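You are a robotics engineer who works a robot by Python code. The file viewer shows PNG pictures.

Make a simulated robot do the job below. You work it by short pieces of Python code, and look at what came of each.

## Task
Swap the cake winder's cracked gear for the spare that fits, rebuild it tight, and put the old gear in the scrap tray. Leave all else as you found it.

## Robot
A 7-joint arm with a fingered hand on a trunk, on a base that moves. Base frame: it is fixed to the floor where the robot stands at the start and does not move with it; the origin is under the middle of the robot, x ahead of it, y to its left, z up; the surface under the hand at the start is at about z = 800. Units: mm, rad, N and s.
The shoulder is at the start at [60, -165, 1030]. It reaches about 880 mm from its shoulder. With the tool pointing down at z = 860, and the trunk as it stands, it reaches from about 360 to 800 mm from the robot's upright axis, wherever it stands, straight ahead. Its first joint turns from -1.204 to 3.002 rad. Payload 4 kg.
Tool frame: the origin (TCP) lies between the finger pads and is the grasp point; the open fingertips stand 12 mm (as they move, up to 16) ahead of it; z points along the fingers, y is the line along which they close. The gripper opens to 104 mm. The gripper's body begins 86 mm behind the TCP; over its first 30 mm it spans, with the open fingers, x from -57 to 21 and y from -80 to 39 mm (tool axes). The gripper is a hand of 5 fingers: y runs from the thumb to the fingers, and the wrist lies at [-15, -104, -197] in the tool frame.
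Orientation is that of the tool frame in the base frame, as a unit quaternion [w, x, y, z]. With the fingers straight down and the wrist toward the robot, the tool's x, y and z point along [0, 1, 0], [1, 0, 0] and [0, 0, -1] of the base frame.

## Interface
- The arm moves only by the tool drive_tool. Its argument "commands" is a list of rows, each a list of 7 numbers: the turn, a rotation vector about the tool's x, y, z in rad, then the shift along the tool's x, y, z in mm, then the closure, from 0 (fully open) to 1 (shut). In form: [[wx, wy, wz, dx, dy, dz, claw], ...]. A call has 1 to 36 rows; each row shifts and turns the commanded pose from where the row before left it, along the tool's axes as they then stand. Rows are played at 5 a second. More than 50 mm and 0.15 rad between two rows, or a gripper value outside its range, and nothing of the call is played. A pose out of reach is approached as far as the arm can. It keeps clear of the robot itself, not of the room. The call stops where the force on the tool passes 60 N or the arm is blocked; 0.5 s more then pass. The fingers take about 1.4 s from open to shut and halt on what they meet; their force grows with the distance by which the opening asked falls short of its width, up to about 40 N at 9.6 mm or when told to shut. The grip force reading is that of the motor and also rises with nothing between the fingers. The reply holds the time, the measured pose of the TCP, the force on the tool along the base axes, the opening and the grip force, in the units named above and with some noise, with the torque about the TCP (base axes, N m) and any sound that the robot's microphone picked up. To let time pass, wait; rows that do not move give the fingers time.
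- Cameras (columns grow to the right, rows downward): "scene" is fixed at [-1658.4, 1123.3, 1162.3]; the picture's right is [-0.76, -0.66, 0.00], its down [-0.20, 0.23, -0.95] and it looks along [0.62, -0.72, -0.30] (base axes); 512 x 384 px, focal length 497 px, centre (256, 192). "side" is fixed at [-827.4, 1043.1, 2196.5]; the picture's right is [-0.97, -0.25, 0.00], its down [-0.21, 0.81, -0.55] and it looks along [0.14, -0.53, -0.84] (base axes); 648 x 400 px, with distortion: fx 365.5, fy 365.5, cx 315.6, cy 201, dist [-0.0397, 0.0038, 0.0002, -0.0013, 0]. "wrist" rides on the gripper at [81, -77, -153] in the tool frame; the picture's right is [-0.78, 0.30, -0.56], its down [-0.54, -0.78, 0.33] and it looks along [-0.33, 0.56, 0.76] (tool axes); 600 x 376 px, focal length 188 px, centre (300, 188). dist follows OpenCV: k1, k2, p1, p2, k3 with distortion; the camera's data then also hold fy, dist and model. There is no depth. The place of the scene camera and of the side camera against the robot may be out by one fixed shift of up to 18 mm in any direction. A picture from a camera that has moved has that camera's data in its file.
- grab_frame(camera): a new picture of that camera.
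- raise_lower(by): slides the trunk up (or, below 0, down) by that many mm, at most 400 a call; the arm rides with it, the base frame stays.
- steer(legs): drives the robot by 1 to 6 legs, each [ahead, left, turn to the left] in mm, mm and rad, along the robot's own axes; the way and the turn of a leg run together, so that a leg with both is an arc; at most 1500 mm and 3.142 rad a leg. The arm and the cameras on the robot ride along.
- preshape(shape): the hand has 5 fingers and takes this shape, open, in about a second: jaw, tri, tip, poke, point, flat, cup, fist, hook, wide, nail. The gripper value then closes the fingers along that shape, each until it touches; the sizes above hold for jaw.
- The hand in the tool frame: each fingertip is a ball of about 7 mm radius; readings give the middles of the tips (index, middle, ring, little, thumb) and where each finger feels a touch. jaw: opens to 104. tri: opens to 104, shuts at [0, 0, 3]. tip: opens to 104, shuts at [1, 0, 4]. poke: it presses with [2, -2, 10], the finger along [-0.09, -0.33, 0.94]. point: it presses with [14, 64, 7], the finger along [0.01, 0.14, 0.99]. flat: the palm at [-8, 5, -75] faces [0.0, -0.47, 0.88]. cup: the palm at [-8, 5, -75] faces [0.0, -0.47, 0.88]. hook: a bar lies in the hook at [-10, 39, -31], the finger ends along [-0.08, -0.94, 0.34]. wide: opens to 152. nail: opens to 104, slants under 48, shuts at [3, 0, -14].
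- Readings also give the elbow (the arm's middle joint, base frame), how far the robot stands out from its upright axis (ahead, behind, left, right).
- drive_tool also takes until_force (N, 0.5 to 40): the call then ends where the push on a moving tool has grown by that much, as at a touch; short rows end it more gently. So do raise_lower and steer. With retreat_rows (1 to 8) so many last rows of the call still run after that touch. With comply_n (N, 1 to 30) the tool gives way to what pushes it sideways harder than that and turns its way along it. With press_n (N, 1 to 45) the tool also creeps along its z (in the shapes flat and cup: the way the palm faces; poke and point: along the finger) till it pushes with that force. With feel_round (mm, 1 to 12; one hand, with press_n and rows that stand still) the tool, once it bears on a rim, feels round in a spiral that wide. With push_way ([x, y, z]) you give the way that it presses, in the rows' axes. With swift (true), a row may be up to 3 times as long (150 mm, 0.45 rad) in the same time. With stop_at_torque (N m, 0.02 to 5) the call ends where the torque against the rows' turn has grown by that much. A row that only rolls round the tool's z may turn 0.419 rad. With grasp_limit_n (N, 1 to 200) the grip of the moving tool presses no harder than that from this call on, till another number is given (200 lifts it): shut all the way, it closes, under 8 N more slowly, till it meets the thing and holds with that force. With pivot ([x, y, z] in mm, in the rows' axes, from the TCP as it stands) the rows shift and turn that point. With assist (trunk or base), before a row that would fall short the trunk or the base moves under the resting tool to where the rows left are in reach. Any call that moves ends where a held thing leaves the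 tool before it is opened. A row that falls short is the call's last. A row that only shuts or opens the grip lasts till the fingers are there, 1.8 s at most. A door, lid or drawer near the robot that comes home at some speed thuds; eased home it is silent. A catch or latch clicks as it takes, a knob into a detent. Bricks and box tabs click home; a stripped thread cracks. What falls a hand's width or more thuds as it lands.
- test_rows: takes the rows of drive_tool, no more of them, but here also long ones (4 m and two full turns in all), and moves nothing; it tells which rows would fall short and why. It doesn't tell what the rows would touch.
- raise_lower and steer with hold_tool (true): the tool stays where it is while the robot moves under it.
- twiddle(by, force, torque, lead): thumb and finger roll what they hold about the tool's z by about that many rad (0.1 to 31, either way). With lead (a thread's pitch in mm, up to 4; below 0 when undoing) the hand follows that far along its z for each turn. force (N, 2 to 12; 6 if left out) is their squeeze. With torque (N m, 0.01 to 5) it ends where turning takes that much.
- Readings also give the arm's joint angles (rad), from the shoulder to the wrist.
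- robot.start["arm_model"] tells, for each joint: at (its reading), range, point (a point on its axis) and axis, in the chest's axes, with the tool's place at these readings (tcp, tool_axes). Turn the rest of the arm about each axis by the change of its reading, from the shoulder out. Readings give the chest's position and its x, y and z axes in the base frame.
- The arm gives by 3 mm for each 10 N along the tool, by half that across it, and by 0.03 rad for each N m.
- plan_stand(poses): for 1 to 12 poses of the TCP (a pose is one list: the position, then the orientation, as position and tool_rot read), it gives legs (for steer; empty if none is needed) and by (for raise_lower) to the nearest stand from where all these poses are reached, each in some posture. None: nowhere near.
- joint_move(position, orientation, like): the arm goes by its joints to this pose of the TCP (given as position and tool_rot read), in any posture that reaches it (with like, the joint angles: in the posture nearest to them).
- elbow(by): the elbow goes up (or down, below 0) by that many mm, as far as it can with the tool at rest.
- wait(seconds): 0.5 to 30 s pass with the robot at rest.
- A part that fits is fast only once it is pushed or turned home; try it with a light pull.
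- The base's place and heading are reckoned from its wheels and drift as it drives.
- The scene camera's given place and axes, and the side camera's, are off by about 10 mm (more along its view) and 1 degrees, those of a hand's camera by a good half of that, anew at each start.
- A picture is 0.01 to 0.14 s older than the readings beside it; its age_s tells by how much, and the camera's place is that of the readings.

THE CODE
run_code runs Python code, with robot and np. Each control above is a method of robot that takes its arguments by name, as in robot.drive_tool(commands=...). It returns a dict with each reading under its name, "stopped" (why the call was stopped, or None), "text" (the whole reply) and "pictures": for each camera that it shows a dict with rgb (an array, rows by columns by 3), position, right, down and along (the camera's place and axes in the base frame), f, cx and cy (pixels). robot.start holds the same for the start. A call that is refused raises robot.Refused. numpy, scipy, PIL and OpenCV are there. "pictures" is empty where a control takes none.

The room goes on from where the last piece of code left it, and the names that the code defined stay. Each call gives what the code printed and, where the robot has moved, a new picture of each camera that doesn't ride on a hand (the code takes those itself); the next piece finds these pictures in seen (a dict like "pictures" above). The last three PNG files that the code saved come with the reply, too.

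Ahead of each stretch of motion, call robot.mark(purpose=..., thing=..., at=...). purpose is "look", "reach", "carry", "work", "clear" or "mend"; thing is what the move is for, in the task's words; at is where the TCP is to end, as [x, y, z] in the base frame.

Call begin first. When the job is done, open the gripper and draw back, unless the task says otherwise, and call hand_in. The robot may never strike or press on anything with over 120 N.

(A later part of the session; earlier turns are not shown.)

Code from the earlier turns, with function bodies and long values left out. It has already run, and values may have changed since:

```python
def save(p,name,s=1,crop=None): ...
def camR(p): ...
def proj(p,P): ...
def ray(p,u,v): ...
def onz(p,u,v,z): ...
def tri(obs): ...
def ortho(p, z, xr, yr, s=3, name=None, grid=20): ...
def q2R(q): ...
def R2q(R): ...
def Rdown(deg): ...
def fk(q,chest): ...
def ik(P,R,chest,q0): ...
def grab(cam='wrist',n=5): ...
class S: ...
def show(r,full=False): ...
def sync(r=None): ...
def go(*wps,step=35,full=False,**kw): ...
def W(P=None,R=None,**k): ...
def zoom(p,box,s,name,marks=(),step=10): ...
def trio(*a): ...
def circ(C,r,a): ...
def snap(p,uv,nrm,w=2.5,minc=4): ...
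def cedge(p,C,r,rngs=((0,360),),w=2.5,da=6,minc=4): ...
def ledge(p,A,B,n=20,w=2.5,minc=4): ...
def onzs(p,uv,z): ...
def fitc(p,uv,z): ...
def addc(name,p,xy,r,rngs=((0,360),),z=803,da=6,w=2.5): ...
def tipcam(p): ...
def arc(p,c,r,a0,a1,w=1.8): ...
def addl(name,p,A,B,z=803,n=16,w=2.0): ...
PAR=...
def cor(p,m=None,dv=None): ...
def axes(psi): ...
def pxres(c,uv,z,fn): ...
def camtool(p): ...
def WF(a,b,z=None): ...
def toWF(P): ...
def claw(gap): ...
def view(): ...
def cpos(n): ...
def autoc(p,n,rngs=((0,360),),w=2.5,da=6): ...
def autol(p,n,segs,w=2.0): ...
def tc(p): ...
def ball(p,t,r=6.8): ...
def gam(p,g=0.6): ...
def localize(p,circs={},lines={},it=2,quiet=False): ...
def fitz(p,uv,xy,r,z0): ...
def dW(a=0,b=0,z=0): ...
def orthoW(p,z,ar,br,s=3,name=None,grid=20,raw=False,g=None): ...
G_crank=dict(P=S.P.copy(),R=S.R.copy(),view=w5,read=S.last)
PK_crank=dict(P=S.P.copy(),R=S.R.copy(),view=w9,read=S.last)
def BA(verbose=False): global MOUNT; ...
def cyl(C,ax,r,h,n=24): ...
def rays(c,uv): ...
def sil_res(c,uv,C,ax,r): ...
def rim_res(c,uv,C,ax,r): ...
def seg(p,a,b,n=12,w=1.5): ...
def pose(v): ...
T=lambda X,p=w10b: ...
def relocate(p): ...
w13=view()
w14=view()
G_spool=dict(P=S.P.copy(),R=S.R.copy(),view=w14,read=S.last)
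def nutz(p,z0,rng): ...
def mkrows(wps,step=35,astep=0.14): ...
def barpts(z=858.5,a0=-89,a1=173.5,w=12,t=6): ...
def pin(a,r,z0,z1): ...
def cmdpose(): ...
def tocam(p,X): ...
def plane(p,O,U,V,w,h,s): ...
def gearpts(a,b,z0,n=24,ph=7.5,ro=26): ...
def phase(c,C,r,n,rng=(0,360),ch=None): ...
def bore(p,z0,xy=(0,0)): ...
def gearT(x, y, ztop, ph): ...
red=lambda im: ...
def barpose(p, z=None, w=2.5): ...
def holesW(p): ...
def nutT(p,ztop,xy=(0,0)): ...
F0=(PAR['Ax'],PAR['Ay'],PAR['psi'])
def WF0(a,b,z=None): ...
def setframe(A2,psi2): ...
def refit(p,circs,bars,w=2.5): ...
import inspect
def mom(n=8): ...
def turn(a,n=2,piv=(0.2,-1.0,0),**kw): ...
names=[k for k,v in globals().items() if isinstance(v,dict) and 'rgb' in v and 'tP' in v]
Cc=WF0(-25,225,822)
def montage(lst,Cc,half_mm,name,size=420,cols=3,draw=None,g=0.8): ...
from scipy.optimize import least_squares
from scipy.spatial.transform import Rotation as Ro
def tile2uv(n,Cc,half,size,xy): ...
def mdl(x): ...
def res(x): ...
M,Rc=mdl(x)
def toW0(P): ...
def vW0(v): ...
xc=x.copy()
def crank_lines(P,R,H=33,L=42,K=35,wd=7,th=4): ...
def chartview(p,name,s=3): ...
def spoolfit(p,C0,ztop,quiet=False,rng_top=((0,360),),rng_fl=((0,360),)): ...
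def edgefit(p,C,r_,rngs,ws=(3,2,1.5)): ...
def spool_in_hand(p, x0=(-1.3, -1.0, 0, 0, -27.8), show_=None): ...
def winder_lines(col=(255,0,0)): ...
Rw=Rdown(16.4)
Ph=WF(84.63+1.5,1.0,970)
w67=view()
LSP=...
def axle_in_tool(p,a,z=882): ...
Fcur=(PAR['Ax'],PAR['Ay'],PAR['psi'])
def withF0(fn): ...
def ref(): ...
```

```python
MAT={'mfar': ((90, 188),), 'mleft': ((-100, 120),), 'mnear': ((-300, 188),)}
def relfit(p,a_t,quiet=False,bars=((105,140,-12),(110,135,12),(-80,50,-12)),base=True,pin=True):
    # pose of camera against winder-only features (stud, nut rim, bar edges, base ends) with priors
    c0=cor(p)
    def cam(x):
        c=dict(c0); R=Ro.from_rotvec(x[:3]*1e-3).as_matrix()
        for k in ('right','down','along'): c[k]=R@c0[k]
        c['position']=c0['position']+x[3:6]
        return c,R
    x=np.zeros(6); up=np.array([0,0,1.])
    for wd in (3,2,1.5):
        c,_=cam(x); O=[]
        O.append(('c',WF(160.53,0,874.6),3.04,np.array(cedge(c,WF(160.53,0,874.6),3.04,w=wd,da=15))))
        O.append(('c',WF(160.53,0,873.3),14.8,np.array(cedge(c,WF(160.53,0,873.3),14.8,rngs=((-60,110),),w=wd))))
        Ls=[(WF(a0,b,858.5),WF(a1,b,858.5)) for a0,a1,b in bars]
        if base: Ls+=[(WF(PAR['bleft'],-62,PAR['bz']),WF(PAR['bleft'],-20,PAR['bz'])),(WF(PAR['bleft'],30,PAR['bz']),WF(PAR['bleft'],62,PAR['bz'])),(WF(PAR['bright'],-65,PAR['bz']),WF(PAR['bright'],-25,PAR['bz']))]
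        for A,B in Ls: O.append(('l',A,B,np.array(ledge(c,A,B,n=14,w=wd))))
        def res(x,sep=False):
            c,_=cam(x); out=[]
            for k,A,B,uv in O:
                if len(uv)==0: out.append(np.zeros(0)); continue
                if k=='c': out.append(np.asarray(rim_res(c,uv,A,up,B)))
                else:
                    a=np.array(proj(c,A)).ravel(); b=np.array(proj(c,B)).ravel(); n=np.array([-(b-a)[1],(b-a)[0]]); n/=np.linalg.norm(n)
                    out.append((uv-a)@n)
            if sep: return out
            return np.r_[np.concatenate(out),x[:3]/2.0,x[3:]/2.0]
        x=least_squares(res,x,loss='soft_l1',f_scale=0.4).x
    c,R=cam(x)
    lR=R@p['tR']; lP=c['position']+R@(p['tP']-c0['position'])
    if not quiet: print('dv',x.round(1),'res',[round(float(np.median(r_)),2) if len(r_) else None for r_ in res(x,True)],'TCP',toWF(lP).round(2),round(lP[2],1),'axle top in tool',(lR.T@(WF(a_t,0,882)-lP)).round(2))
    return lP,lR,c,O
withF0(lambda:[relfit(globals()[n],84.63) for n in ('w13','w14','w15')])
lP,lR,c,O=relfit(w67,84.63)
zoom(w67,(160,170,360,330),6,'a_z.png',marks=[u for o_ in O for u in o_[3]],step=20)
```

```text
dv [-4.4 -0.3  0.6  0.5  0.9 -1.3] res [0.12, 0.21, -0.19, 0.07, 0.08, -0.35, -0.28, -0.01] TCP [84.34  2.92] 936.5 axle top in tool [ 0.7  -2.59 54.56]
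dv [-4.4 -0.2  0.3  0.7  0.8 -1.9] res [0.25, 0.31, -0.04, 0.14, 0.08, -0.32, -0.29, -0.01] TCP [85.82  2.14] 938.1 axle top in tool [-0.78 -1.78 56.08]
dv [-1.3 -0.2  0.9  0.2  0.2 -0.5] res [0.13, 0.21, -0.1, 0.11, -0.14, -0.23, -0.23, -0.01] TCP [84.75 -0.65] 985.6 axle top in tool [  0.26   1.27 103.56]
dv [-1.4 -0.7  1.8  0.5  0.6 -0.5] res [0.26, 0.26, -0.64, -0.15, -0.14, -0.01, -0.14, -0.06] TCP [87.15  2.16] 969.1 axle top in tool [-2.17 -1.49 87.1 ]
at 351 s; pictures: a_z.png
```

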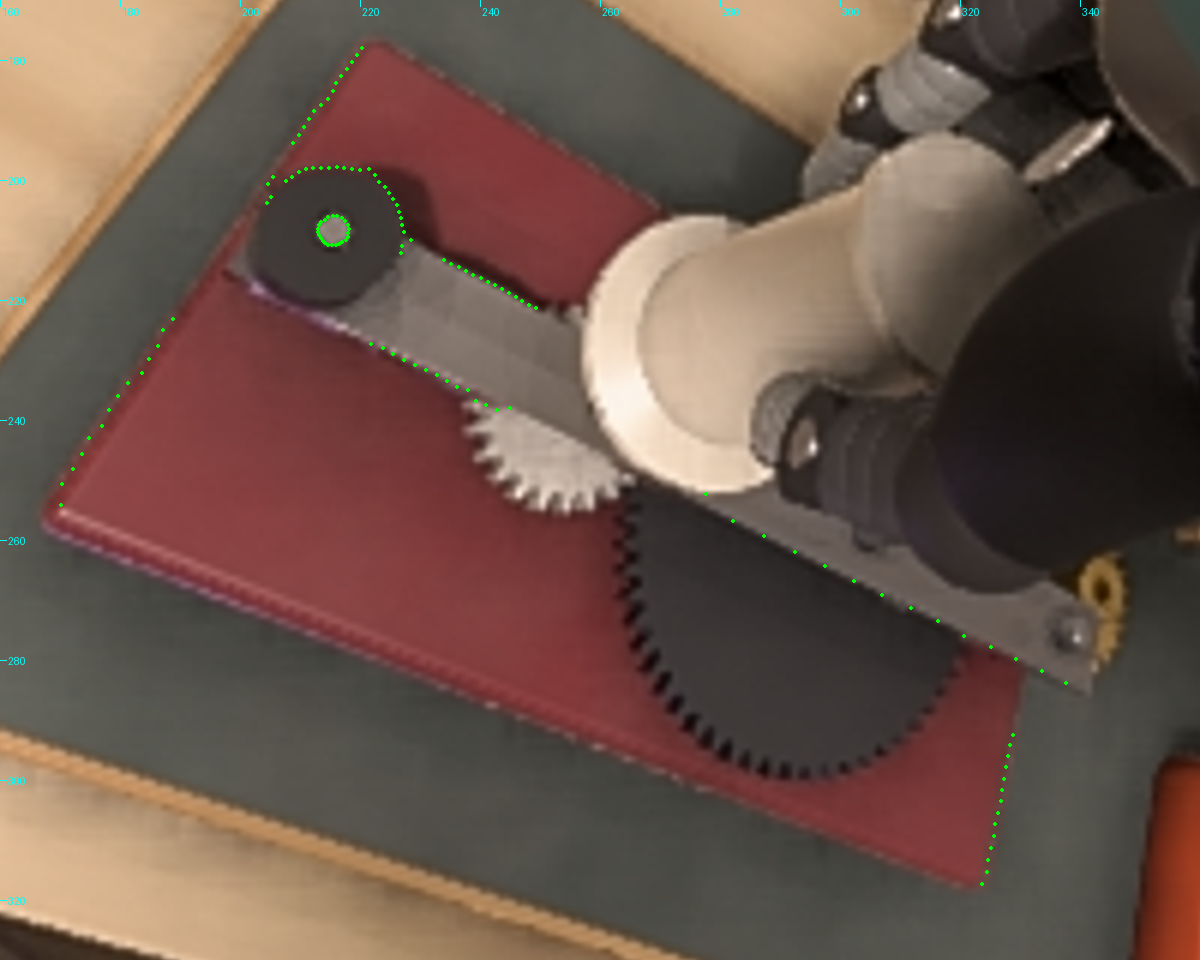

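```python
go(W(S.P+dW(-2.5,-0.7,-5.5),Rw))
w68=view()
xs,foot=spool_in_hand(w68)
localize(w68,{'stud':((0,360),)},LSP); print('axle top',axle_in_tool(w68,84.63).round(2))
_=relfit(w68,84.63)
```

```text
t 351.7 pos [452.9, 35.7, 966.5] yaw 16.4 z [-0.006 -0.005 -1.   ] F [-0.1, 0.4, -0.7] M [-0.04, 0.0, -0.04] gap 27.1 ff 18.1 stopped None
    fingertips: [[6.0, 20.6, 3.9], [-12.2, 21.3, 4.5], [-28.1, 15.5, 0.1], [-43.2, 17.1, -11.7], [0.6, -21.7, 2.2]] | touch: [[5.8, 17.3, 3.5], [-9.2, 16.8, 4.1], -, -, [0.1, -16.7, 2.9]] | joint angles: [1.936, 0.546, -1.489, 2.1, 1.36, -1.47, 1.302] | elbow: [339.6, -327.3, 1135.0] | joints allow a turn about the tool's z of: [2.443, -3.84]
camera says TCP [453.5  34.4 965.3] WF [83.6  0.6] yaw 16.42 z [-0.005 -0.004 -1.   ]
x [-1.4800e+00  1.6000e-01  7.0000e-03 -2.4000e-02 -2.9172e+01] sd 0.27 flange [-1.12 -1.04 49.85] foot [-0.91 -1.75 78.99]
dv [-2.   0.3 -1.1 -0.4  1.3 -0.3] med res 0.25 TCP WF [85.   0.6] 965.0 reading WF [85.1  0.4] 966.5
axle top [ 1.000e-02 -5.000e-02  8.302e+01]
dv [-4.5 -0.7  1.8  0.8  1.6 -1.5] res [0.26, 0.18, -0.24, -0.11, -0.17, 0.03, -0.47, -0.05] TCP [84.38  1.88] 964.1 axle top in tool [ 0.84 -1.35 82.15]
at 352 s; pictures: scene, side
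```

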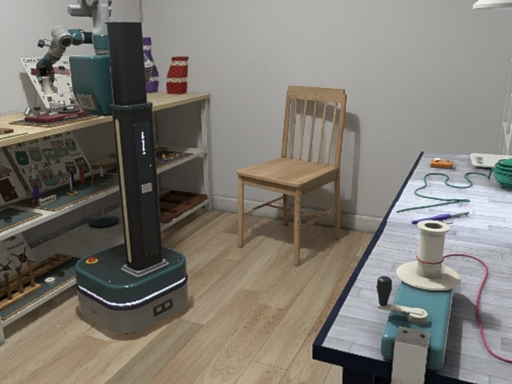

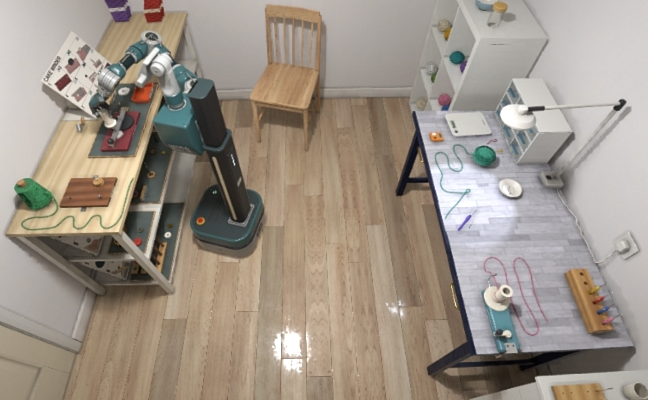

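```python
P1=S.P+dW(1.1,0.1,-1.5)
go(W(P1,Rw), W(P1+[0,0,-8],Rw,n=3), W(np.r_[P1[:2],936.5],Rw,n=4), until_force=4)
print(S.last['text'][:400])
w69=view(); xs,foot=spool_in_hand(w69)
localize(w69,{'stud':((0,360),)},LSP); print('axle top',axle_in_tool(w69,84.63).round(2))
```

```text
t 353.7 pos [452.9, 35.5, 938.2] yaw 16.3 z [-0.004 -0.005 -1.   ] F [0.4, -0.5, 1.3] M [-0.01, 0.0, 0.0] gap 26.8 ff 17.9 stopped None
    fingertips: [[6.0, 20.6, 3.9], [-10.9, 20.1, 4.7], [-28.1, 15.5, 0.1], [-43.2, 17.1, -11.7], [0.1, -22.8, 3.2]] | touch: [[5.1, 17.3, 4.1], [-8.9, 16.5, 3.4], -, -, [-0.3, -17.5, 3.3]] | joint angles: [1.888, 0.548, -1.522, 2.136, 1.29, -1.45, 1.342] | elbow: [343.8, -324.7, 1123.9] | joints allow a turn about the tool's z of: [2.443, -3.84]
time_s: 353.7
position: [452.9, 35.5, 938.2]
tool_rot: [0.0, 0.6, 0.8, -0.003]
contact_force: [0.4, -0.5, 1.3]
moment: [-0.01, 0.0, 0.0]
finger_gap: 26.8
finger_force: 17.9
shape: jaw
fingertips: [[6.0, 20.6, 3.9], [-10.9, 20.1, 4.7], [-28.1, 15.5, 0.1], [-43.2, 17.1, -11.7], [0.1, -22.8, 3.2]]
touch: [[5.1, 17.3, 4.1], [-8.9, 16.5, 3.4], -, -, [-0.3, -17.5, 3.3]]
joint angles: [1.888, 0.548, -1.5
camera says TCP [451.7  35.4 939.1] WF [85.1 -0.8] yaw 16.25 z [-0.005 -0.006 -1.   ]
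x [-2.0600e+00 -7.4000e-02 -1.0000e-03 -3.0000e-03 -2.8946e+01] sd 0.18 flange [-2.09 -0.23 50.1 ] foot [-2.11 -0.32 79.25]
dv [-1.3 -0.4  1.4  0.5  1.5 -1.3] med res 0.19 TCP WF [86.5  0.1] 937.9 reading WF [84.9  0.4] 938.2
axle top [-1.55  0.24 55.87]
at 354 s; pictures: scene, side
```

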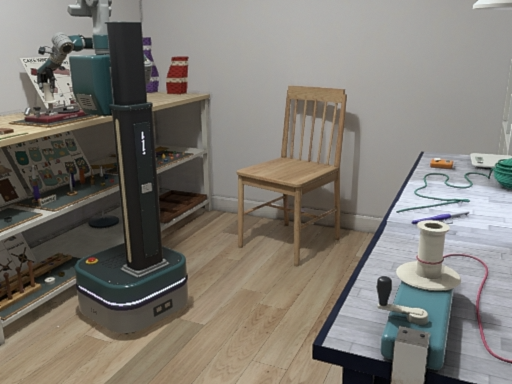

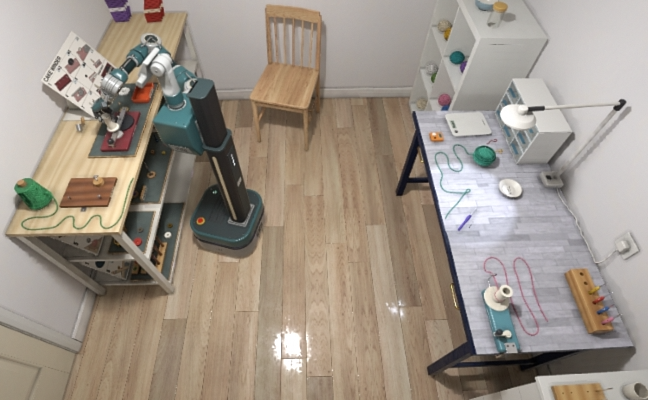

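```python
robot.mark(purpose='work',thing='spool',at=[float(S.P[0]),float(S.P[1]),937.0])
r=robot.drive_tool(commands=[[0,0,0,0,0,0,1.0]]*6,press_n=14,grasp_limit_n=22); S.last=r
print(r['text'])
w70=view(); xs,foot=spool_in_hand(w70)
localize(w70,{'stud':((0,360),)},LSP); print('axle base',axle_in_tool(w70,84.63,858.5).round(2))
```

```text
time_s: 355.0
position: [452.0, 36.7, 937.3]
tool_rot: [0.0, 0.6, 0.8, -0.001]
contact_force: [-0.6, -1.7, 13.8]
mean force: [-0.63, -1.47, 11.38]
moment: [-0.02, -0.02, 0.0]
finger_gap: 26.3
finger_force: 22.2
shape: jaw
fingertips: [[6.0, 20.6, 3.9], [-9.8, 21.6, 4.1], [-28.1, 15.5, 0.1], [-43.2, 17.1, -11.7], [0.5, -22.2, 3.0]]
touch: [[5.1, 16.9, 3.4], [-8.0, 17.2, 4.3], -, -, [-1.8, -18.1, 3.4]]
joint angles: [1.883, 0.546, -1.524, 2.136, 1.279, -1.449, 1.346]
elbow: [345.7, -325.0, 1119.5]
joints allow a turn about the tool's z of: [2.443, -3.84]
trunk travel left (down, up): [-522.0, 388.0]
robot x, y, heading: [0.6, 1.6, -0.002]
stands out: [514.0, 240.0, 240.0, 389.0]
chest position: [-0.1, -1.6, 1025.9]
chest axes: [[1.0, -0.0001, -0.0011], [0.0001, 1.0, 0.0022], [0.0011, -0.0022, 1.0]]
camera says TCP [454.2  36.6 937.4] WF [85.6  2. ] yaw 16.23 z [ 0.002 -0.002 -1.   ]
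x [-2.1000e+00  2.2400e-01 -2.0000e-03 -1.1000e-02 -2.9336e+01] sd 0.26 flange [-2.22 -0.3  49.71] foot [-2.28 -0.61 78.86]
dv [-2.4  1.2  0.  -1.7  0.6 -0.5] med res 0.21 TCP WF [86.7  0.5] 936.9 reading WF [86.3 -0.2] 937.3
axle base [-1.79 -0.45 78.41]
at 355 s; pictures: scene, side
```

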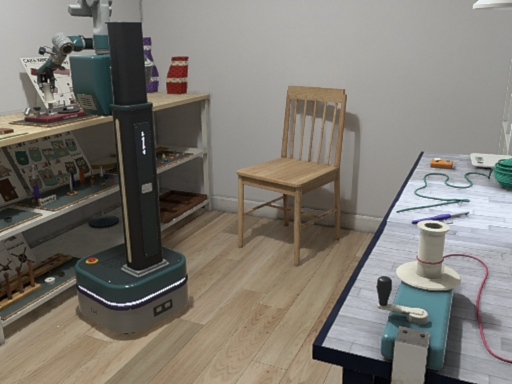

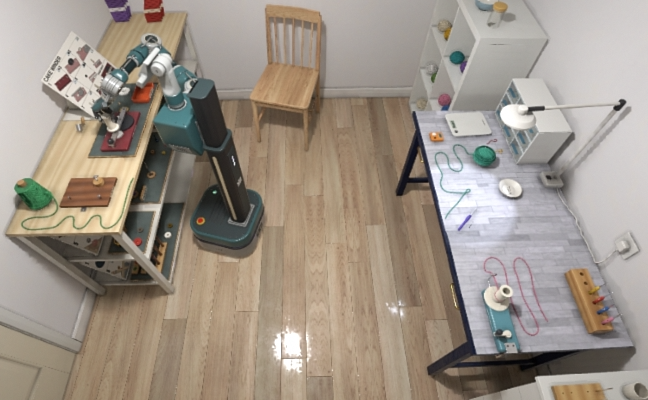

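```python
S.P=cmdpose(); print(S.P)
go(W(np.r_[S.P[:2],939.0],Rw,n=2), W(np.r_[S.P[:2],939.0],Rw,n=3))
print(S.last['mean force'] if 'mean force' in S.last else S.last['text'])
w71=view(); xs,foot=spool_in_hand(w71)
localize(w71,{'stud':((0,360),)},LSP); print('axle base',axle_in_tool(w71,84.63,858.5).round(2))
```

```text
[451.89548245  35.54273237 931.08      ]
t 356.1 pos [452.1, 35.8, 939.2] yaw 16.4 z [-0.005 -0.004 -1.   ] F [0.9, 0.8, -0.6] M [-0.01, -0.04, 0.02] gap 24.7 ff 21.4 stopped None
    mean force: [0.41, 0.09, -0.4] | fingertips: [[6.0, 20.6, 3.9], [-9.8, 21.6, 4.1], [-28.1, 15.5, 0.1], [-43.2, 17.1, -11.7], [0.5, -22.2, 3.0]] | touch: [[4.7, 17.5, 3.7], [-8.0, 16.8, 3.8], -, -, [-0.7, -17.4, 2.8]] | joint angles: [1.887, 0.546, -1.517, 2.136, 1.292, -1.456, 1.342] | elbow: [344.6, -326.0, 1121.4] | joints allow a turn about the tool's z of: [2.443, -3.84]
[0.41, 0.09, -0.4]
camera says TCP [452.9  36.7 938.8] WF [86.1  0.8] yaw 16.32 z [-0.005 -0.005 -1.   ]
x [-3.206e+00  1.964e+00  1.200e-02 -2.700e-02 -2.635e+01] sd 0.3 flange [-2.55  0.52 52.66] foot [-2.19 -0.27 81.8 ]
dv [-2.8 -0.5  0.6 -0.9  0.9 -0.3] med res 0.27 TCP WF [87.3  0.1] 938.5 reading WF [85.4 -0.3] 939.2
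axle base [-2.12  0.45 80.02]
at 356 s; pictures: scene, side
```

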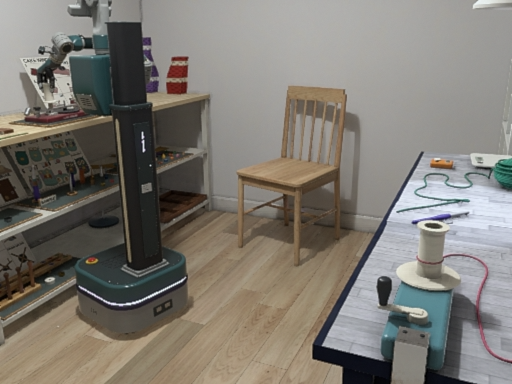

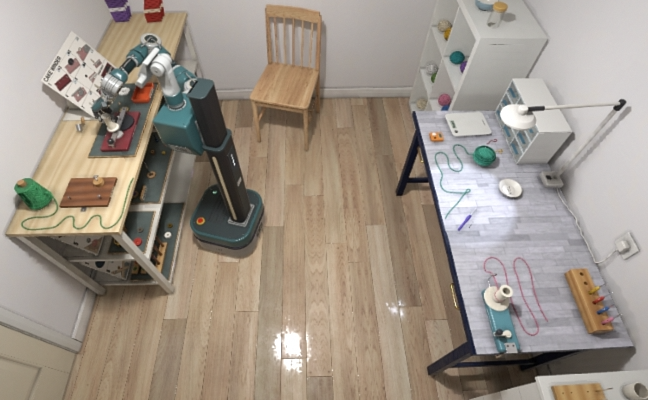

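```python
go(W(np.r_[S.P[:2],941.5],Rw,n=4), W(np.r_[S.P[:2],941.5],Rw,n=3), until_force=3)
w72=view(); xs,foot=spool_in_hand(w72)
localize(w72,{'stud':((0,360),)},LSP); print('axle base',axle_in_tool(w72,84.63,858.5).round(2))
def flange_z(p,a=84.63):
    # height of the flange, taking the spool's axis as the axle's
    c=cor(p); R=p['lR']@p['tR'].T
    c2=dict(c)
    for k in ('right','down','along'): c2[k]=R@c[k]
    c2['position']=p['lP']+R@(c['position']-p['tP'])
    z=887.7
    for wd in (3,2,1.5):
        uv=np.array(cedge(c2,WF(a,0,z),28.2,rngs=((60,215),),w=wd))
        z=least_squares(lambda x:rim_res(c2,uv,WF(a,0,x[0]),np.array([0,0,1.]),28.2),[z],loss='soft_l1',f_scale=.3).x[0]
    return round(z,2)
print('orig',withF0(lambda:[flange_z(p) for p in (w13,w14)]),'now',[flange_z(p) for p in (w69,w70,w71,w72)])
```

```text
t 357.7 pos [452.1, 35.5, 942.0] yaw 16.3 z [-0.005 -0.006 -1.   ] F [0.3, -0.1, 0.3] M [-0.02, 0.04, -0.06] gap 24.8 ff 22.0 stopped None
    mean force: [0.22, 0.36, -0.41] | fingertips: [[6.0, 20.6, 3.9], [-11.7, 21.1, 3.5], [-28.1, 15.5, 0.1], [-43.2, 17.1, -11.7], [0.5, -22.2, 3.0]] | touch: [[5.2, 16.7, 3.7], [-9.0, 17.5, 3.4], -, -, [0.3, -17.2, 3.0]] | joint angles: [1.892, 0.545, -1.513, 2.131, 1.299, -1.457, 1.337] | elbow: [342.1, -322.5, 1123.3] | joints allow a turn about the tool's z of: [2.443, -3.84]
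camera says TCP [453.5  35.6 942.5] WF [84.9  1. ] yaw 16.35 z [-0.004 -0.007 -1.   ]
x [-1.6800e+00  3.5400e-01 -4.0000e-03 -1.1000e-02 -2.8697e+01] sd 0.37 flange [-1.87 -0.19 50.35] foot [-1.98 -0.5  79.5 ]
dv [-1.2  0.9 -0.8 -1.3  2.  -0.8] med res 0.26 TCP WF [87.1  0.3] 941.8 reading WF [85.1 -0.4] 942.0
axle base [-2.01  0.35 83.28]
orig [np.float64(884.53), np.float64(887.37)] now [np.float64(886.03), np.float64(883.11), np.float64(884.28), np.float64(884.31)]
at 358 s; pictures: scene, side
```

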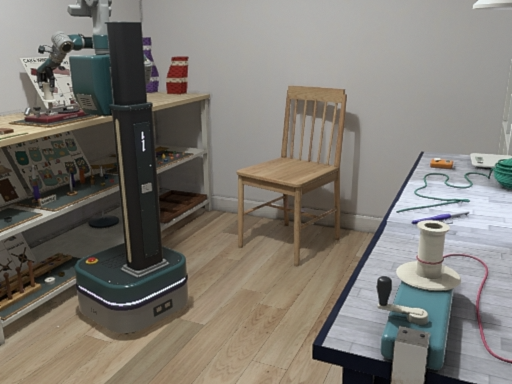

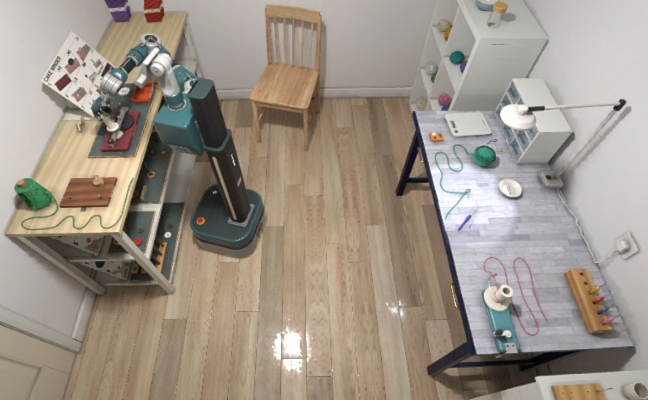

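```python
robot.mark(purpose='mend',thing='spool',at=[float(S.P[0]),float(S.P[1]),937.0])
Pxy=S.P[:2].copy()
go(W(np.r_[Pxy,963.0],Rw,n=3),grasp_limit_n=26)
w73=view(); xs,foot=spool_in_hand(w73)
localize(w73,{'stud':((0,360),)},LSP); print('axle top',axle_in_tool(w73,84.63).round(2))
_=relfit(w73,84.63)
```

```text
t 358.8 pos [452.1, 35.8, 962.0] yaw 16.4 z [-0.005 -0.006 -1.   ] F [0.7, 0.3, -0.5] M [0.02, 0.04, -0.01] gap 24.2 ff 25.7 stopped None
    fingertips: [[5.2, 21.1, 4.2], [-11.7, 21.1, 3.5], [-28.1, 15.5, 0.1], [-43.2, 17.1, -11.7], [0.9, -21.9, 3.1]] | touch: [[3.8, 17.7, 3.5], [-8.2, 17.6, 3.9], -, -, [0.4, -17.0, 2.9]] | joint angles: [1.92, 0.545, -1.48, 2.107, 1.347, -1.48, 1.307] | elbow: [340.5, -322.3, 1129.3] | joints allow a turn about the tool's z of: [2.443, -3.84]
camera says TCP [453.1  33.9 962.7] WF [83.4  0.1] yaw 16.31 z [-0.003 -0.007 -1.   ]
x [-1.2300e+00  3.2000e-02 -1.2000e-02 -1.4000e-02 -2.8904e+01] sd 0.3 flange [-1.82 -0.69 50.13] foot [-2.16 -1.11 79.28]
dv [-1.   1.1  0.  -0.6  2.5 -0.6] med res 0.28 TCP WF [85.9  0.2] 962.1 reading WF [85.4 -0.3] 962.0
axle top [-0.8   0.27 80.1 ]
dv [-2.6 -0.7  1.8  0.8  1.  -1.1] res [0.24, 0.18, -0.24, -0.08, -0.01, -0.22, -0.41, -0.02] TCP [83.82  1.27] 961.8 axle top in tool [ 1.46 -0.87 79.79]
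at 359 s; pictures: scene, side
```

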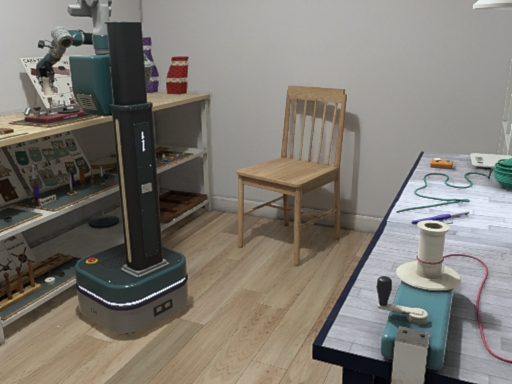

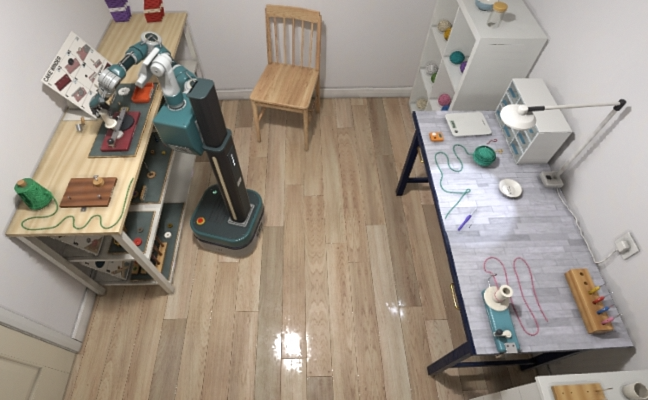

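```python
P1=S.P+dW(0.5,0,-5)
go(W(P1,Rw,n=2), W(np.r_[P1[:2],937.0],Rw,n=4), until_force=4)
if S.last['position'][2]<941:
    robot.mark(purpose='work',thing='spool',at=[float(S.P[0]),float(S.P[1]),936.5])
    r=robot.drive_tool(commands=[[0,0,0,0,0,0,1.0]]*8,press_n=26); S.last=r
    print(r['text'][:600]); print([k for k in r.keys()])
    S.P=cmdpose(); print(S.P)
w74=view(); xs,foot=spool_in_hand(w74)
localize(w74,{'stud':((0,360),)},LSP); print('axle base',axle_in_tool(w74,84.63,858.5).round(2))
```

```text
t 360.4 pos [452.0, 37.1, 939.0] yaw 16.5 z [-0.005 -0.006 -1.   ] F [0.5, 0.3, 0.9] M [-0.05, -0.01, -0.02] gap 24.2 ff 26.0 stopped None
    fingertips: [[5.2, 21.1, 4.2], [-11.7, 21.1, 3.5], [-28.1, 15.5, 0.1], [-43.2, 17.1, -11.7], [0.3, -21.8, 3.0]] | touch: [[4.5, 16.6, 4.1], [-8.8, 16.7, 4.6], -, -, [0.2, -17.2, 3.0]] | joint angles: [1.876, 0.545, -1.51, 2.133, 1.285, -1.461, 1.339] | elbow: [346.0, -325.9, 1118.5] | joints allow a turn about the tool's z of: [2.443, -3.84]
time_s: 362.4
position: [451.8, 36.2, 936.3]
tool_rot: [0.003, 0.6, 0.8, 0.004]
contact_force: [-3.7, -3.0, 25.9]
mean force: [-2.41, -2.53, 21.02]
moment: [-0.03, 0.06, -0.06]
finger_gap: 25.8
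finger_force: 26.4
shape: jaw
fingertips: [[6.7, 21.1, 4.0], [-12.0, 21.1, 2.9], [-28.1, 15.5, 0.1], [-43.2, 17.1, -11.7], [0.6, -22.4, 1.5]]
touch: [[4.8, 17.1, 4.3], [-8.4, 16.6, 4.3], -, -, [-0.1, -16.7, 2.9]]
joint angles: [1.866, 0.546, -1.513, 2.14, 1.26, -1.457, 1.349]
elbow: [348.6, -321.5, 1109.8]
joints allow a turn about the tool's z of: [2.443, -3.84]
trunk travel left (down, up): [-520.0, 3
['stopped', 'text', 'time_s', 'position', 'tool_rot', 'contact_force', 'mean force', 'moment', 'finger_gap', 'finger_force', 'shape', 'fingertips', 'touch', 'joint angles', 'elbow', "joints allow a turn about the tool's z of", 'trunk travel left (down, up)', 'robot x, y, heading', 'stands out', 'chest position', 'chest axes', 'pictures']
[452.0547994   36.42263395 922.96      ]
camera says TCP [452.7  36.1 935.8] WF [85.5  0.3] yaw 16.22 z [ 0.009  0.002 -1.   ]
x [-2.7600e+00  1.6860e+00 -2.0000e-03 -3.3000e-02 -2.9157e+01] sd 0.16 flange [-2.87  0.06 49.85] foot [-2.93 -0.89 78.99]
dv [-1.9  0.4 -2.3 -0.3  1.6  0.2] med res 0.3 TCP WF [87.1  0.5] 936.0 reading WF [85.9 -0.5] 936.3
axle base [-2.32 -1.09 77.46]
at 362 s; pictures: scene, side
```

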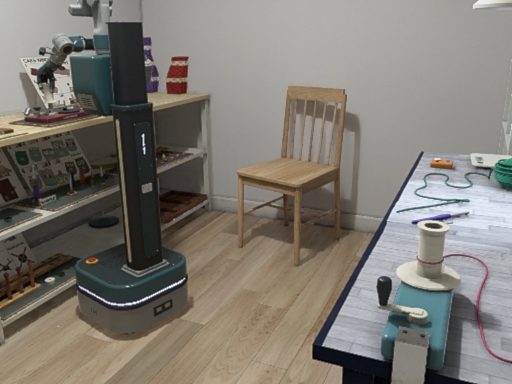

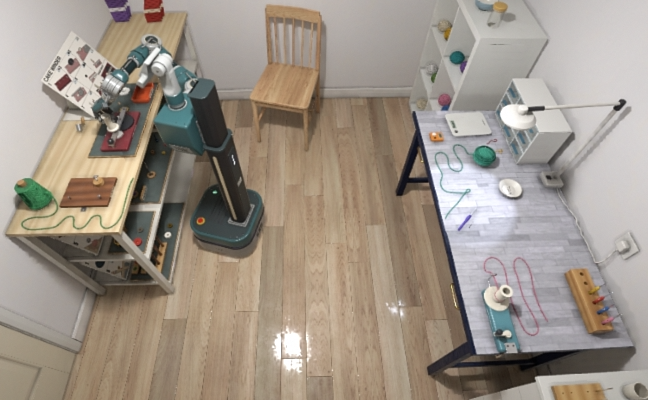

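```python
go(W(np.r_[S.P[:2],937.5],Rw,n=3))
go(W(np.r_[S.P[:2],940.5],Rw,n=4), W(np.r_[S.P[:2],940.5],Rw,n=2), until_force=3)
w75=view(); xs,foot=spool_in_hand(w75)
localize(w75,{'stud':((0,360),)},LSP); print('axle base',axle_in_tool(w75,84.63,858.5).round(2))
```

```text
t 363.2 pos [453.2, 36.9, 939.0] yaw 16.1 z [-0.006 -0.008 -1.   ] F [-1.2, -1.3, 1.0] M [-0.05, 0.03, -0.05] gap 24.9 ff 26.3 stopped None
    fingertips: [[6.7, 21.1, 4.0], [-12.6, 20.9, 3.6], [-28.1, 15.5, 0.1], [-43.2, 17.1, -11.7], [0.0, -21.0, 1.9]] | touch: [[5.9, 17.0, 4.6], [-8.8, 16.9, 4.0], -, -, [0.2, -17.3, 3.4]] | joint angles: [1.871, 0.541, -1.504, 2.131, 1.283, -1.47, 1.34] | elbow: [348.1, -321.4, 1115.3] | joints allow a turn about the tool's z of: [2.443, -3.84]
t 364.6 pos [451.8, 36.5, 941.2] yaw 16.1 z [-0.001 -0.004 -1.   ] F [0.6, -0.3, -0.7] M [0.04, -0.05, 0.01] gap 24.8 ff 26.0 stopped None
    mean force: [-0.11, -0.35, -0.16] | fingertips: [[6.7, 21.1, 4.0], [-12.6, 20.9, 3.6], [-28.1, 15.5, 0.1], [-43.2, 17.1, -11.7], [0.0, -21.0, 1.9]] | touch: [[6.3, 18.0, 3.7], [-8.2, 16.9, 3.6], -, -, [-0.8, -16.8, 3.8]] | joint angles: [1.874, 0.543, -1.499, 2.136, 1.285, -1.473, 1.344] | elbow: [343.5, -323.3, 1116.0] | joints allow a turn about the tool's z of: [2.443, -3.84]
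camera says TCP [453.1  36.3 939.9] WF [85.6  0.7] yaw 16.02 z [-0.001 -0.006 -1.   ]
x [-2.1540e+00  1.2470e+00  1.0000e-03 -2.9000e-02 -2.8804e+01] sd 0.32 flange [-2.11 -0.22 50.21] foot [-2.09 -1.08 79.35]
dv [-1.8  0.9 -0.  -1.   1.4  0.1] med res 0.3 TCP WF [87.3  0.2] 940.1 reading WF [86.2 -0.4] 941.2
axle base [-2.09  0.1  81.58]
at 365 s; pictures: scene, side
```

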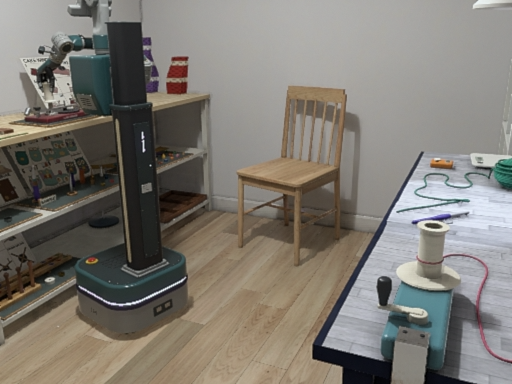

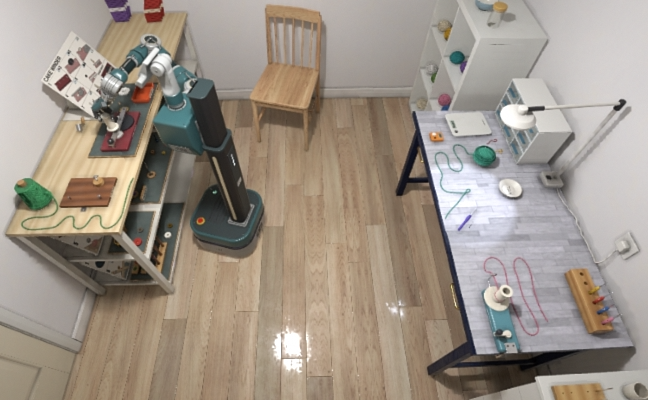

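```python
for n in ('w2','w3','w4','w5','w6','w7','w13','w14','w15','w16'):
    p=globals()[n]; print(n,p['tP'].round(1),p['rP'],p['tips'][[0,1,4]].tolist())
print(G_crank['read']['text'][:520]); print(G_spool['read']['text'][:520]); print(PK_crank['read']['text'][:300])
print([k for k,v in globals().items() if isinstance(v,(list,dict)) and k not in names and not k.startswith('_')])
montage(['w3','w4','w5','w6'],WF0(0,0,885),45,'a_m.png',cols=2,size=520)
```

```text
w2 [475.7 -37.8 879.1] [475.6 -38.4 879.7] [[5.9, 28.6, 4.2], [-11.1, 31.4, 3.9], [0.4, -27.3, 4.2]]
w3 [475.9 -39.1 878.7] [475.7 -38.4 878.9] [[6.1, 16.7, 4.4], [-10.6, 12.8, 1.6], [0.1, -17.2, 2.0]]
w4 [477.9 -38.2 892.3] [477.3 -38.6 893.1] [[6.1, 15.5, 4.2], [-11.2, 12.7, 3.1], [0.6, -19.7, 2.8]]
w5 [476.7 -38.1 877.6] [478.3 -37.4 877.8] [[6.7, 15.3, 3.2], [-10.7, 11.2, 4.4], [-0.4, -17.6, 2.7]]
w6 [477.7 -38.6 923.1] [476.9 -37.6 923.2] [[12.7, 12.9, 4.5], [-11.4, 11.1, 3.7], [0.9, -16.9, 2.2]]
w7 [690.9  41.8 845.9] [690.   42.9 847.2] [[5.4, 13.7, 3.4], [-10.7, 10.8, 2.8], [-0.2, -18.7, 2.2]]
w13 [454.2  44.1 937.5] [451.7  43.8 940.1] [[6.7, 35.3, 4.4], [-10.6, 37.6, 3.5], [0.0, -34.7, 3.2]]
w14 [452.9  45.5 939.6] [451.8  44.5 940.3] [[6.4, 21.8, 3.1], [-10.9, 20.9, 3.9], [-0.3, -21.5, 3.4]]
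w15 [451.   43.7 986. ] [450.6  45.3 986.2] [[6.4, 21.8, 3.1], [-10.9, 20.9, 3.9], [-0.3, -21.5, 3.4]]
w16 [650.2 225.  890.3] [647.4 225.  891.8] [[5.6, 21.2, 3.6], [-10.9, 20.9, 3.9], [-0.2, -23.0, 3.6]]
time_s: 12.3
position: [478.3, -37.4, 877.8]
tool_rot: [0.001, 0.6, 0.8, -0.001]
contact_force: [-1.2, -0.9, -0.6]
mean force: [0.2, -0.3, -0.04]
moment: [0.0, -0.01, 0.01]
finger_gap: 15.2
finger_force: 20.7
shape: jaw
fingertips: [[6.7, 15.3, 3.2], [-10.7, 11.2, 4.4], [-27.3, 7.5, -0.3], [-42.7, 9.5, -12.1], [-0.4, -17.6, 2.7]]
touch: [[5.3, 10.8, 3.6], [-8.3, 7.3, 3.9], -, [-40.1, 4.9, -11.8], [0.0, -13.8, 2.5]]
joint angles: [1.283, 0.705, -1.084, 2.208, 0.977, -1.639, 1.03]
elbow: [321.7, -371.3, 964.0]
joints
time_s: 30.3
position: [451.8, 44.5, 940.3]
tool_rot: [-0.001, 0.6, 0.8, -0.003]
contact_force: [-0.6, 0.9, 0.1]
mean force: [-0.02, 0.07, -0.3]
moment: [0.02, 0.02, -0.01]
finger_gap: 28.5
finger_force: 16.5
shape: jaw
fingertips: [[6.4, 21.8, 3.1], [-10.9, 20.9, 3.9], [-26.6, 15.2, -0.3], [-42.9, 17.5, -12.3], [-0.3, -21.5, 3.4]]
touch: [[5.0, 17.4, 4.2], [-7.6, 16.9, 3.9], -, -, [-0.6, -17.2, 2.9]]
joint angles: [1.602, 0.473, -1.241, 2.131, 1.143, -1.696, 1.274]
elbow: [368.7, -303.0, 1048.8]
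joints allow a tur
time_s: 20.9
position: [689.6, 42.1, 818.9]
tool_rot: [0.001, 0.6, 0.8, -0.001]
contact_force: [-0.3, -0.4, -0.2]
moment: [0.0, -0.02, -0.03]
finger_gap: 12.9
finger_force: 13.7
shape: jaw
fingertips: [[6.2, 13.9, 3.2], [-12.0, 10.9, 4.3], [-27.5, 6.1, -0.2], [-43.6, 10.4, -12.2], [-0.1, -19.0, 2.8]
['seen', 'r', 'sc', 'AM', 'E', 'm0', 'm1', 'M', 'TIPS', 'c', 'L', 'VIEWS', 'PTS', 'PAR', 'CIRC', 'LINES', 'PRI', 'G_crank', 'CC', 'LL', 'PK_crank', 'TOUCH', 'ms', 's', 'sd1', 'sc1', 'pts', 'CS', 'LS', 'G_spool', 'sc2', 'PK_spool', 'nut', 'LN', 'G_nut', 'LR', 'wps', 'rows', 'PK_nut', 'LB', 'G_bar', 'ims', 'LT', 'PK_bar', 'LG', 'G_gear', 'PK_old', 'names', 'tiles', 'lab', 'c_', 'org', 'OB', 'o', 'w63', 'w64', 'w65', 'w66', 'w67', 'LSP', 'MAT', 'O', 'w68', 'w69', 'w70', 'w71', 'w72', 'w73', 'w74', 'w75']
at 365 s; pictures: a_m.png
```

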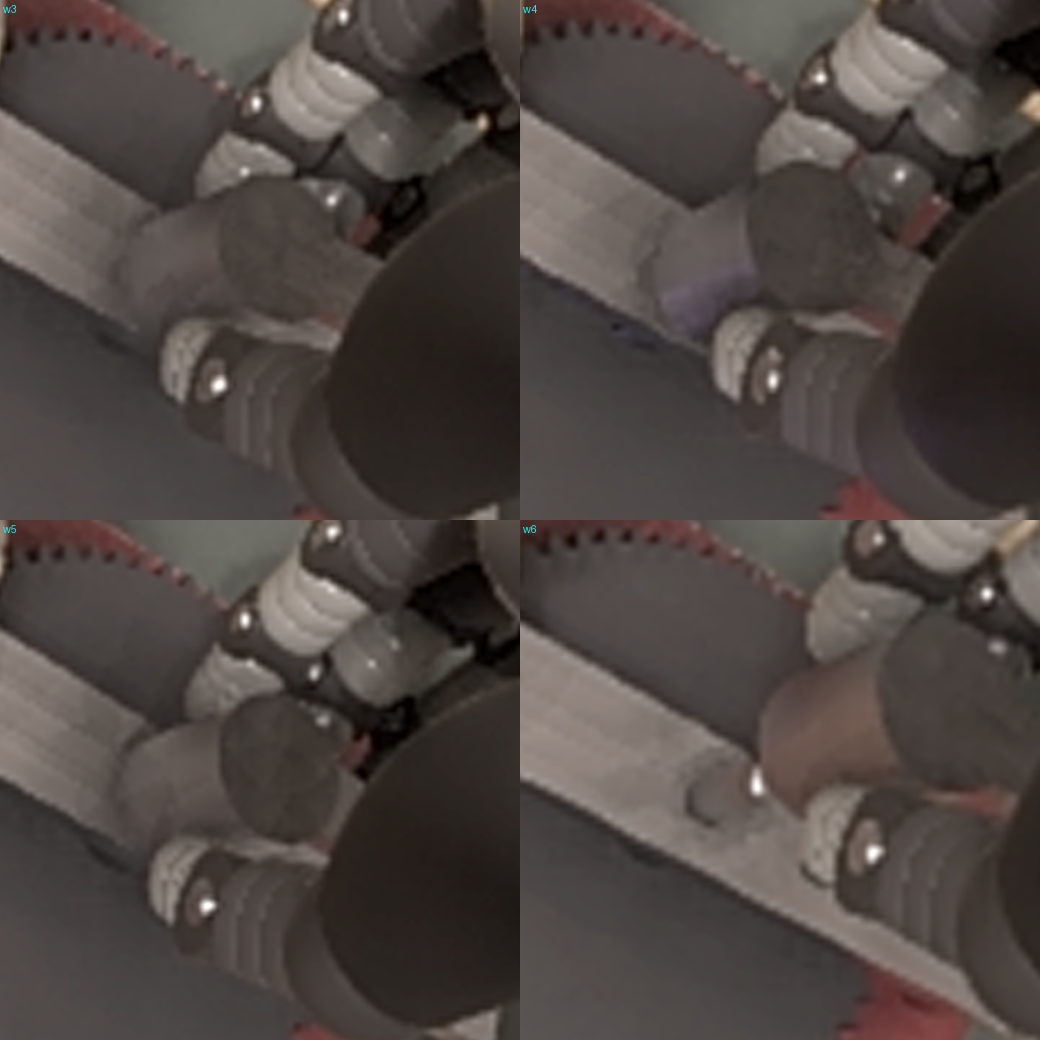

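```python
robot.mark(purpose='carry',thing='spool',at=[float(S.P[0]),float(S.P[1]),937.5])
go(W(np.r_[S.P[:2],935.0],Rw,n=2))
robot.mark(purpose='clear',thing='spool',at=[float(S.P[0]),float(S.P[1]),990.])
go(W(S.P,Rw,c=0.42,n=1))
w76=view(); xs,foot=spool_in_hand(w76)
localize(w76,{'stud':((0,360),)},LSP); print('axle base',axle_in_tool(w76,84.63,858.5).round(2))
def spool_z(p,a=84.63,box=None):
    c=cor(p); R=p['lR']@p['tR'].T
    c2=dict(c)
    for k in ('right','down','along'): c2[k]=R@c[k]
    c2['position']=p['lP']+R@(c['position']-p['tP'])
    x=np.r_[WF(a,0,887.7)]; up=np.array([0,0,1.])
    for wd in (3,2,1.5):
        u1=np.array(cedge(c2,x,28.2,rngs=((40,235),),w=wd)); u2=np.array(cedge(c2,x+[0,0,79.05],20.1,rngs=((-15,80),(150,200)),w=wd))
        x=least_squares(lambda y:np.r_[rim_res(c2,u1,y[:3],up,28.2),rim_res(c2,u2,y[:3]+[0,0,79.05],up,20.1)],x,loss='soft_l1',f_scale=.3).x
    if box: zoom(p,(245,180,345,270),7,box,marks=list(u1)+list(u2))
    return toWF(x).round(2),round(x[2],2)
print('orig',withF0(lambda:spool_z(w13,box='a_z0.png')),'now',spool_z(w76,box='a_z.png'))
```

```text
t 365.2 pos [451.5, 38.3, 937.9] yaw 16.0 z [ 0.002 -0.001 -1.   ] F [0.3, -0.5, 4.3] M [-0.01, -0.04, 0.0] gap 24.9 ff 26.0 stopped None
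    fingertips: [[6.7, 21.1, 4.0], [-12.6, 20.9, 3.6], [-28.1, 15.5, 0.1], [-43.2, 17.1, -11.7], [0.0, -21.0, 1.9]] | touch: [[5.6, 18.2, 4.3], [-8.6, 16.7, 3.4], -, -, [-0.9, -18.1, 3.5]] | joint angles: [1.869, 0.543, -1.503, 2.14, 1.274, -1.471, 1.349] | elbow: [344.7, -321.7, 1116.1] | joints allow a turn about the tool's z of: [2.443, -3.84]
t 367.6 pos [451.8, 38.4, 938.0] yaw 16.1 z [-0.004 -0.005 -1.   ] F [-0.3, 0.5, -0.5] M [-0.02, -0.01, -0.01] gap 60.1 ff 0.0 stopped None
    mean force: [0.0, 0.03, 0.03] | fingertips: [[6.2, 38.0, 3.4], [-11.5, 36.9, 3.9], [-27.5, 37.7, 0.9], [-42.9, 39.8, -11.7], [0.0, -39.0, 2.8]] | joint angles: [1.869, 0.541, -1.503, 2.136, 1.278, -1.471, 1.346] | elbow: [344.7, -321.7, 1116.1] | joints allow a turn about the tool's z of: [2.443, -3.84]
camera says TCP [453.8  38.2 937. ] WF [87.3  2. ] yaw 16.09 z [-0.002 -0.005 -1.   ]
x [ -5.481   1.336   0.037  -0.031 -25.797] sd 0.18 flange [-3.53 -0.3  53.16] foot [-2.45 -1.2  82.28]
dv [-3.   1.8 -0.8 -1.4 -0.   0.5] med res 0.27 TCP WF [87.7  0.6] 937.5 reading WF [88.   0.1] 938.0
axle base [-2.56 -0.17 79.05]
orig (array([85.4, -1.6]), np.float64(888.57)) now (array([84.85, -1.78]), np.float64(888.23))
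at 368 s; pictures: scene, side, a_z0.png, a_z.png
```

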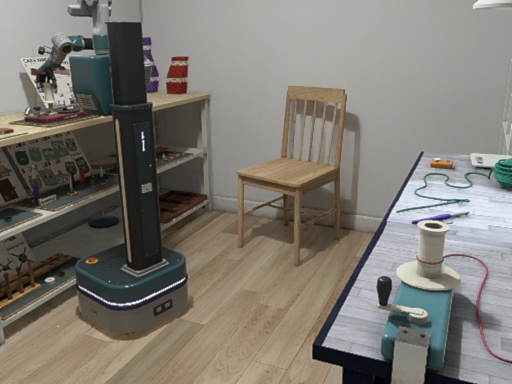

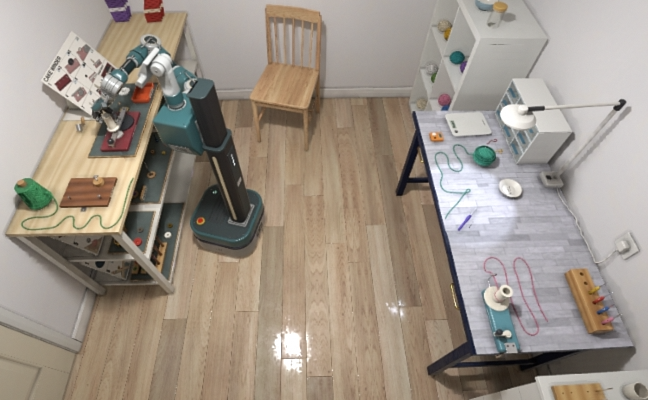

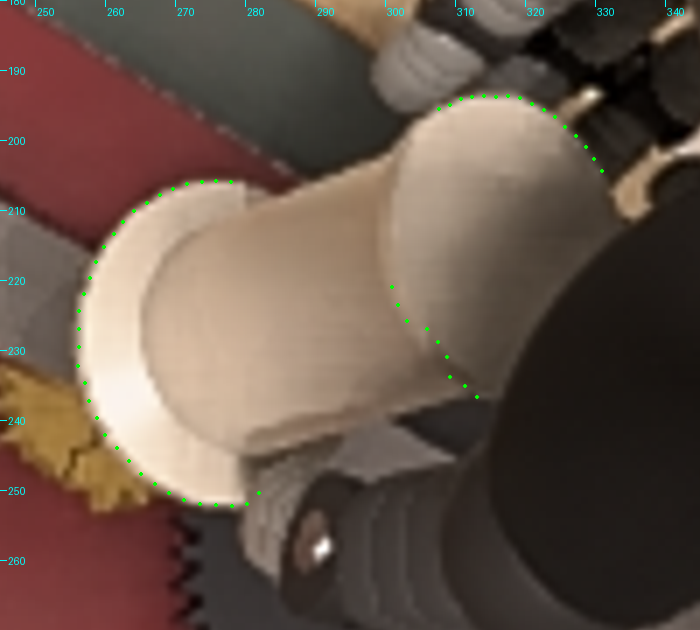

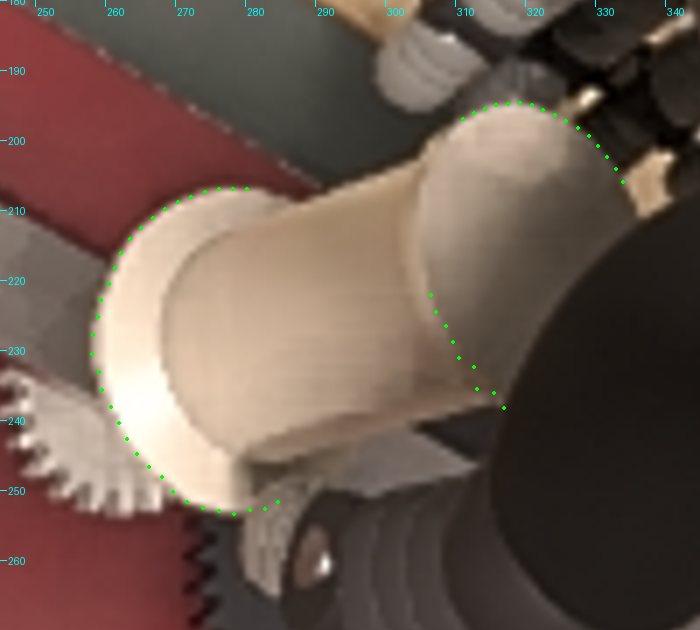

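```python
axc=Rc[:,2].copy(); hbc=xc[:3]+axc*1.3   # hub axis and bottom centre
lean=np.r_[axc[:2],0]; lean/=np.linalg.norm(lean)
yawc=np.degrees(np.arctan2(-lean[1],-lean[0]))-90; print('yaw',yawc)
R1=Rdown(yawc); print(R1[:,0],lean)
Pc1=hbc+17*axc-R1@np.array([-2,-1.0,3.5]); print(Pc1,toW0(Pc1))
robot.mark(purpose='reach',thing='crank',at=Pc1.tolist())
go(W(np.r_[S.P[:2]+[0,1],986],Rw), W(WF0(62,70,985),Rdown(20),c=0.45), W(WF0(25,185,915),Rdown(26),c=0.5), W(Pc1+[0,0,38],R1,c=0.5))
w77=view(); save(w77,'a_w.png',2)
montage([w77],Cc,70,'a_m.png',cols=1,size=900,draw=crank_lines(hbc,Rc,32.6,37.6,32))
```

```text
yaw 28.827879272761137
[-0.48218001  0.87607216  0.        ] [ 0.48218001 -0.87607216  0.        ]
[697.8809445   27.57900184 823.23212743] [  0.99138308 231.85015198 823.23212743]
t 370.6 pos [697.3, 27.5, 862.1] yaw 28.7 z [-0.    -0.004 -1.   ] F [-0.2, -1.2, 0.2] M [-0.03, 0.01, 0.01] gap 51.9 ff 0.0 stopped None
    fingertips: [[5.5, 32.4, 3.6], [-11.5, 33.5, 3.9], [-27.7, 34.4, 0.7], [-43.3, 35.9, -12.3], [-0.3, -33.8, 2.4]] | joint angles: [1.6, 0.351, -1.515, 1.211, 1.319, -1.045, 0.421] | elbow: [383.3, -262.0, 1036.4] | joints allow a turn about the tool's z of: [1.745, -1.047]
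camera says TCP [697.   26.4 862.3] WF [  6.8 231.8] yaw 28.6 z [-0.    -0.006 -1.   ]
at 371 s; pictures: scene, side, a_w.png, a_m.png
```

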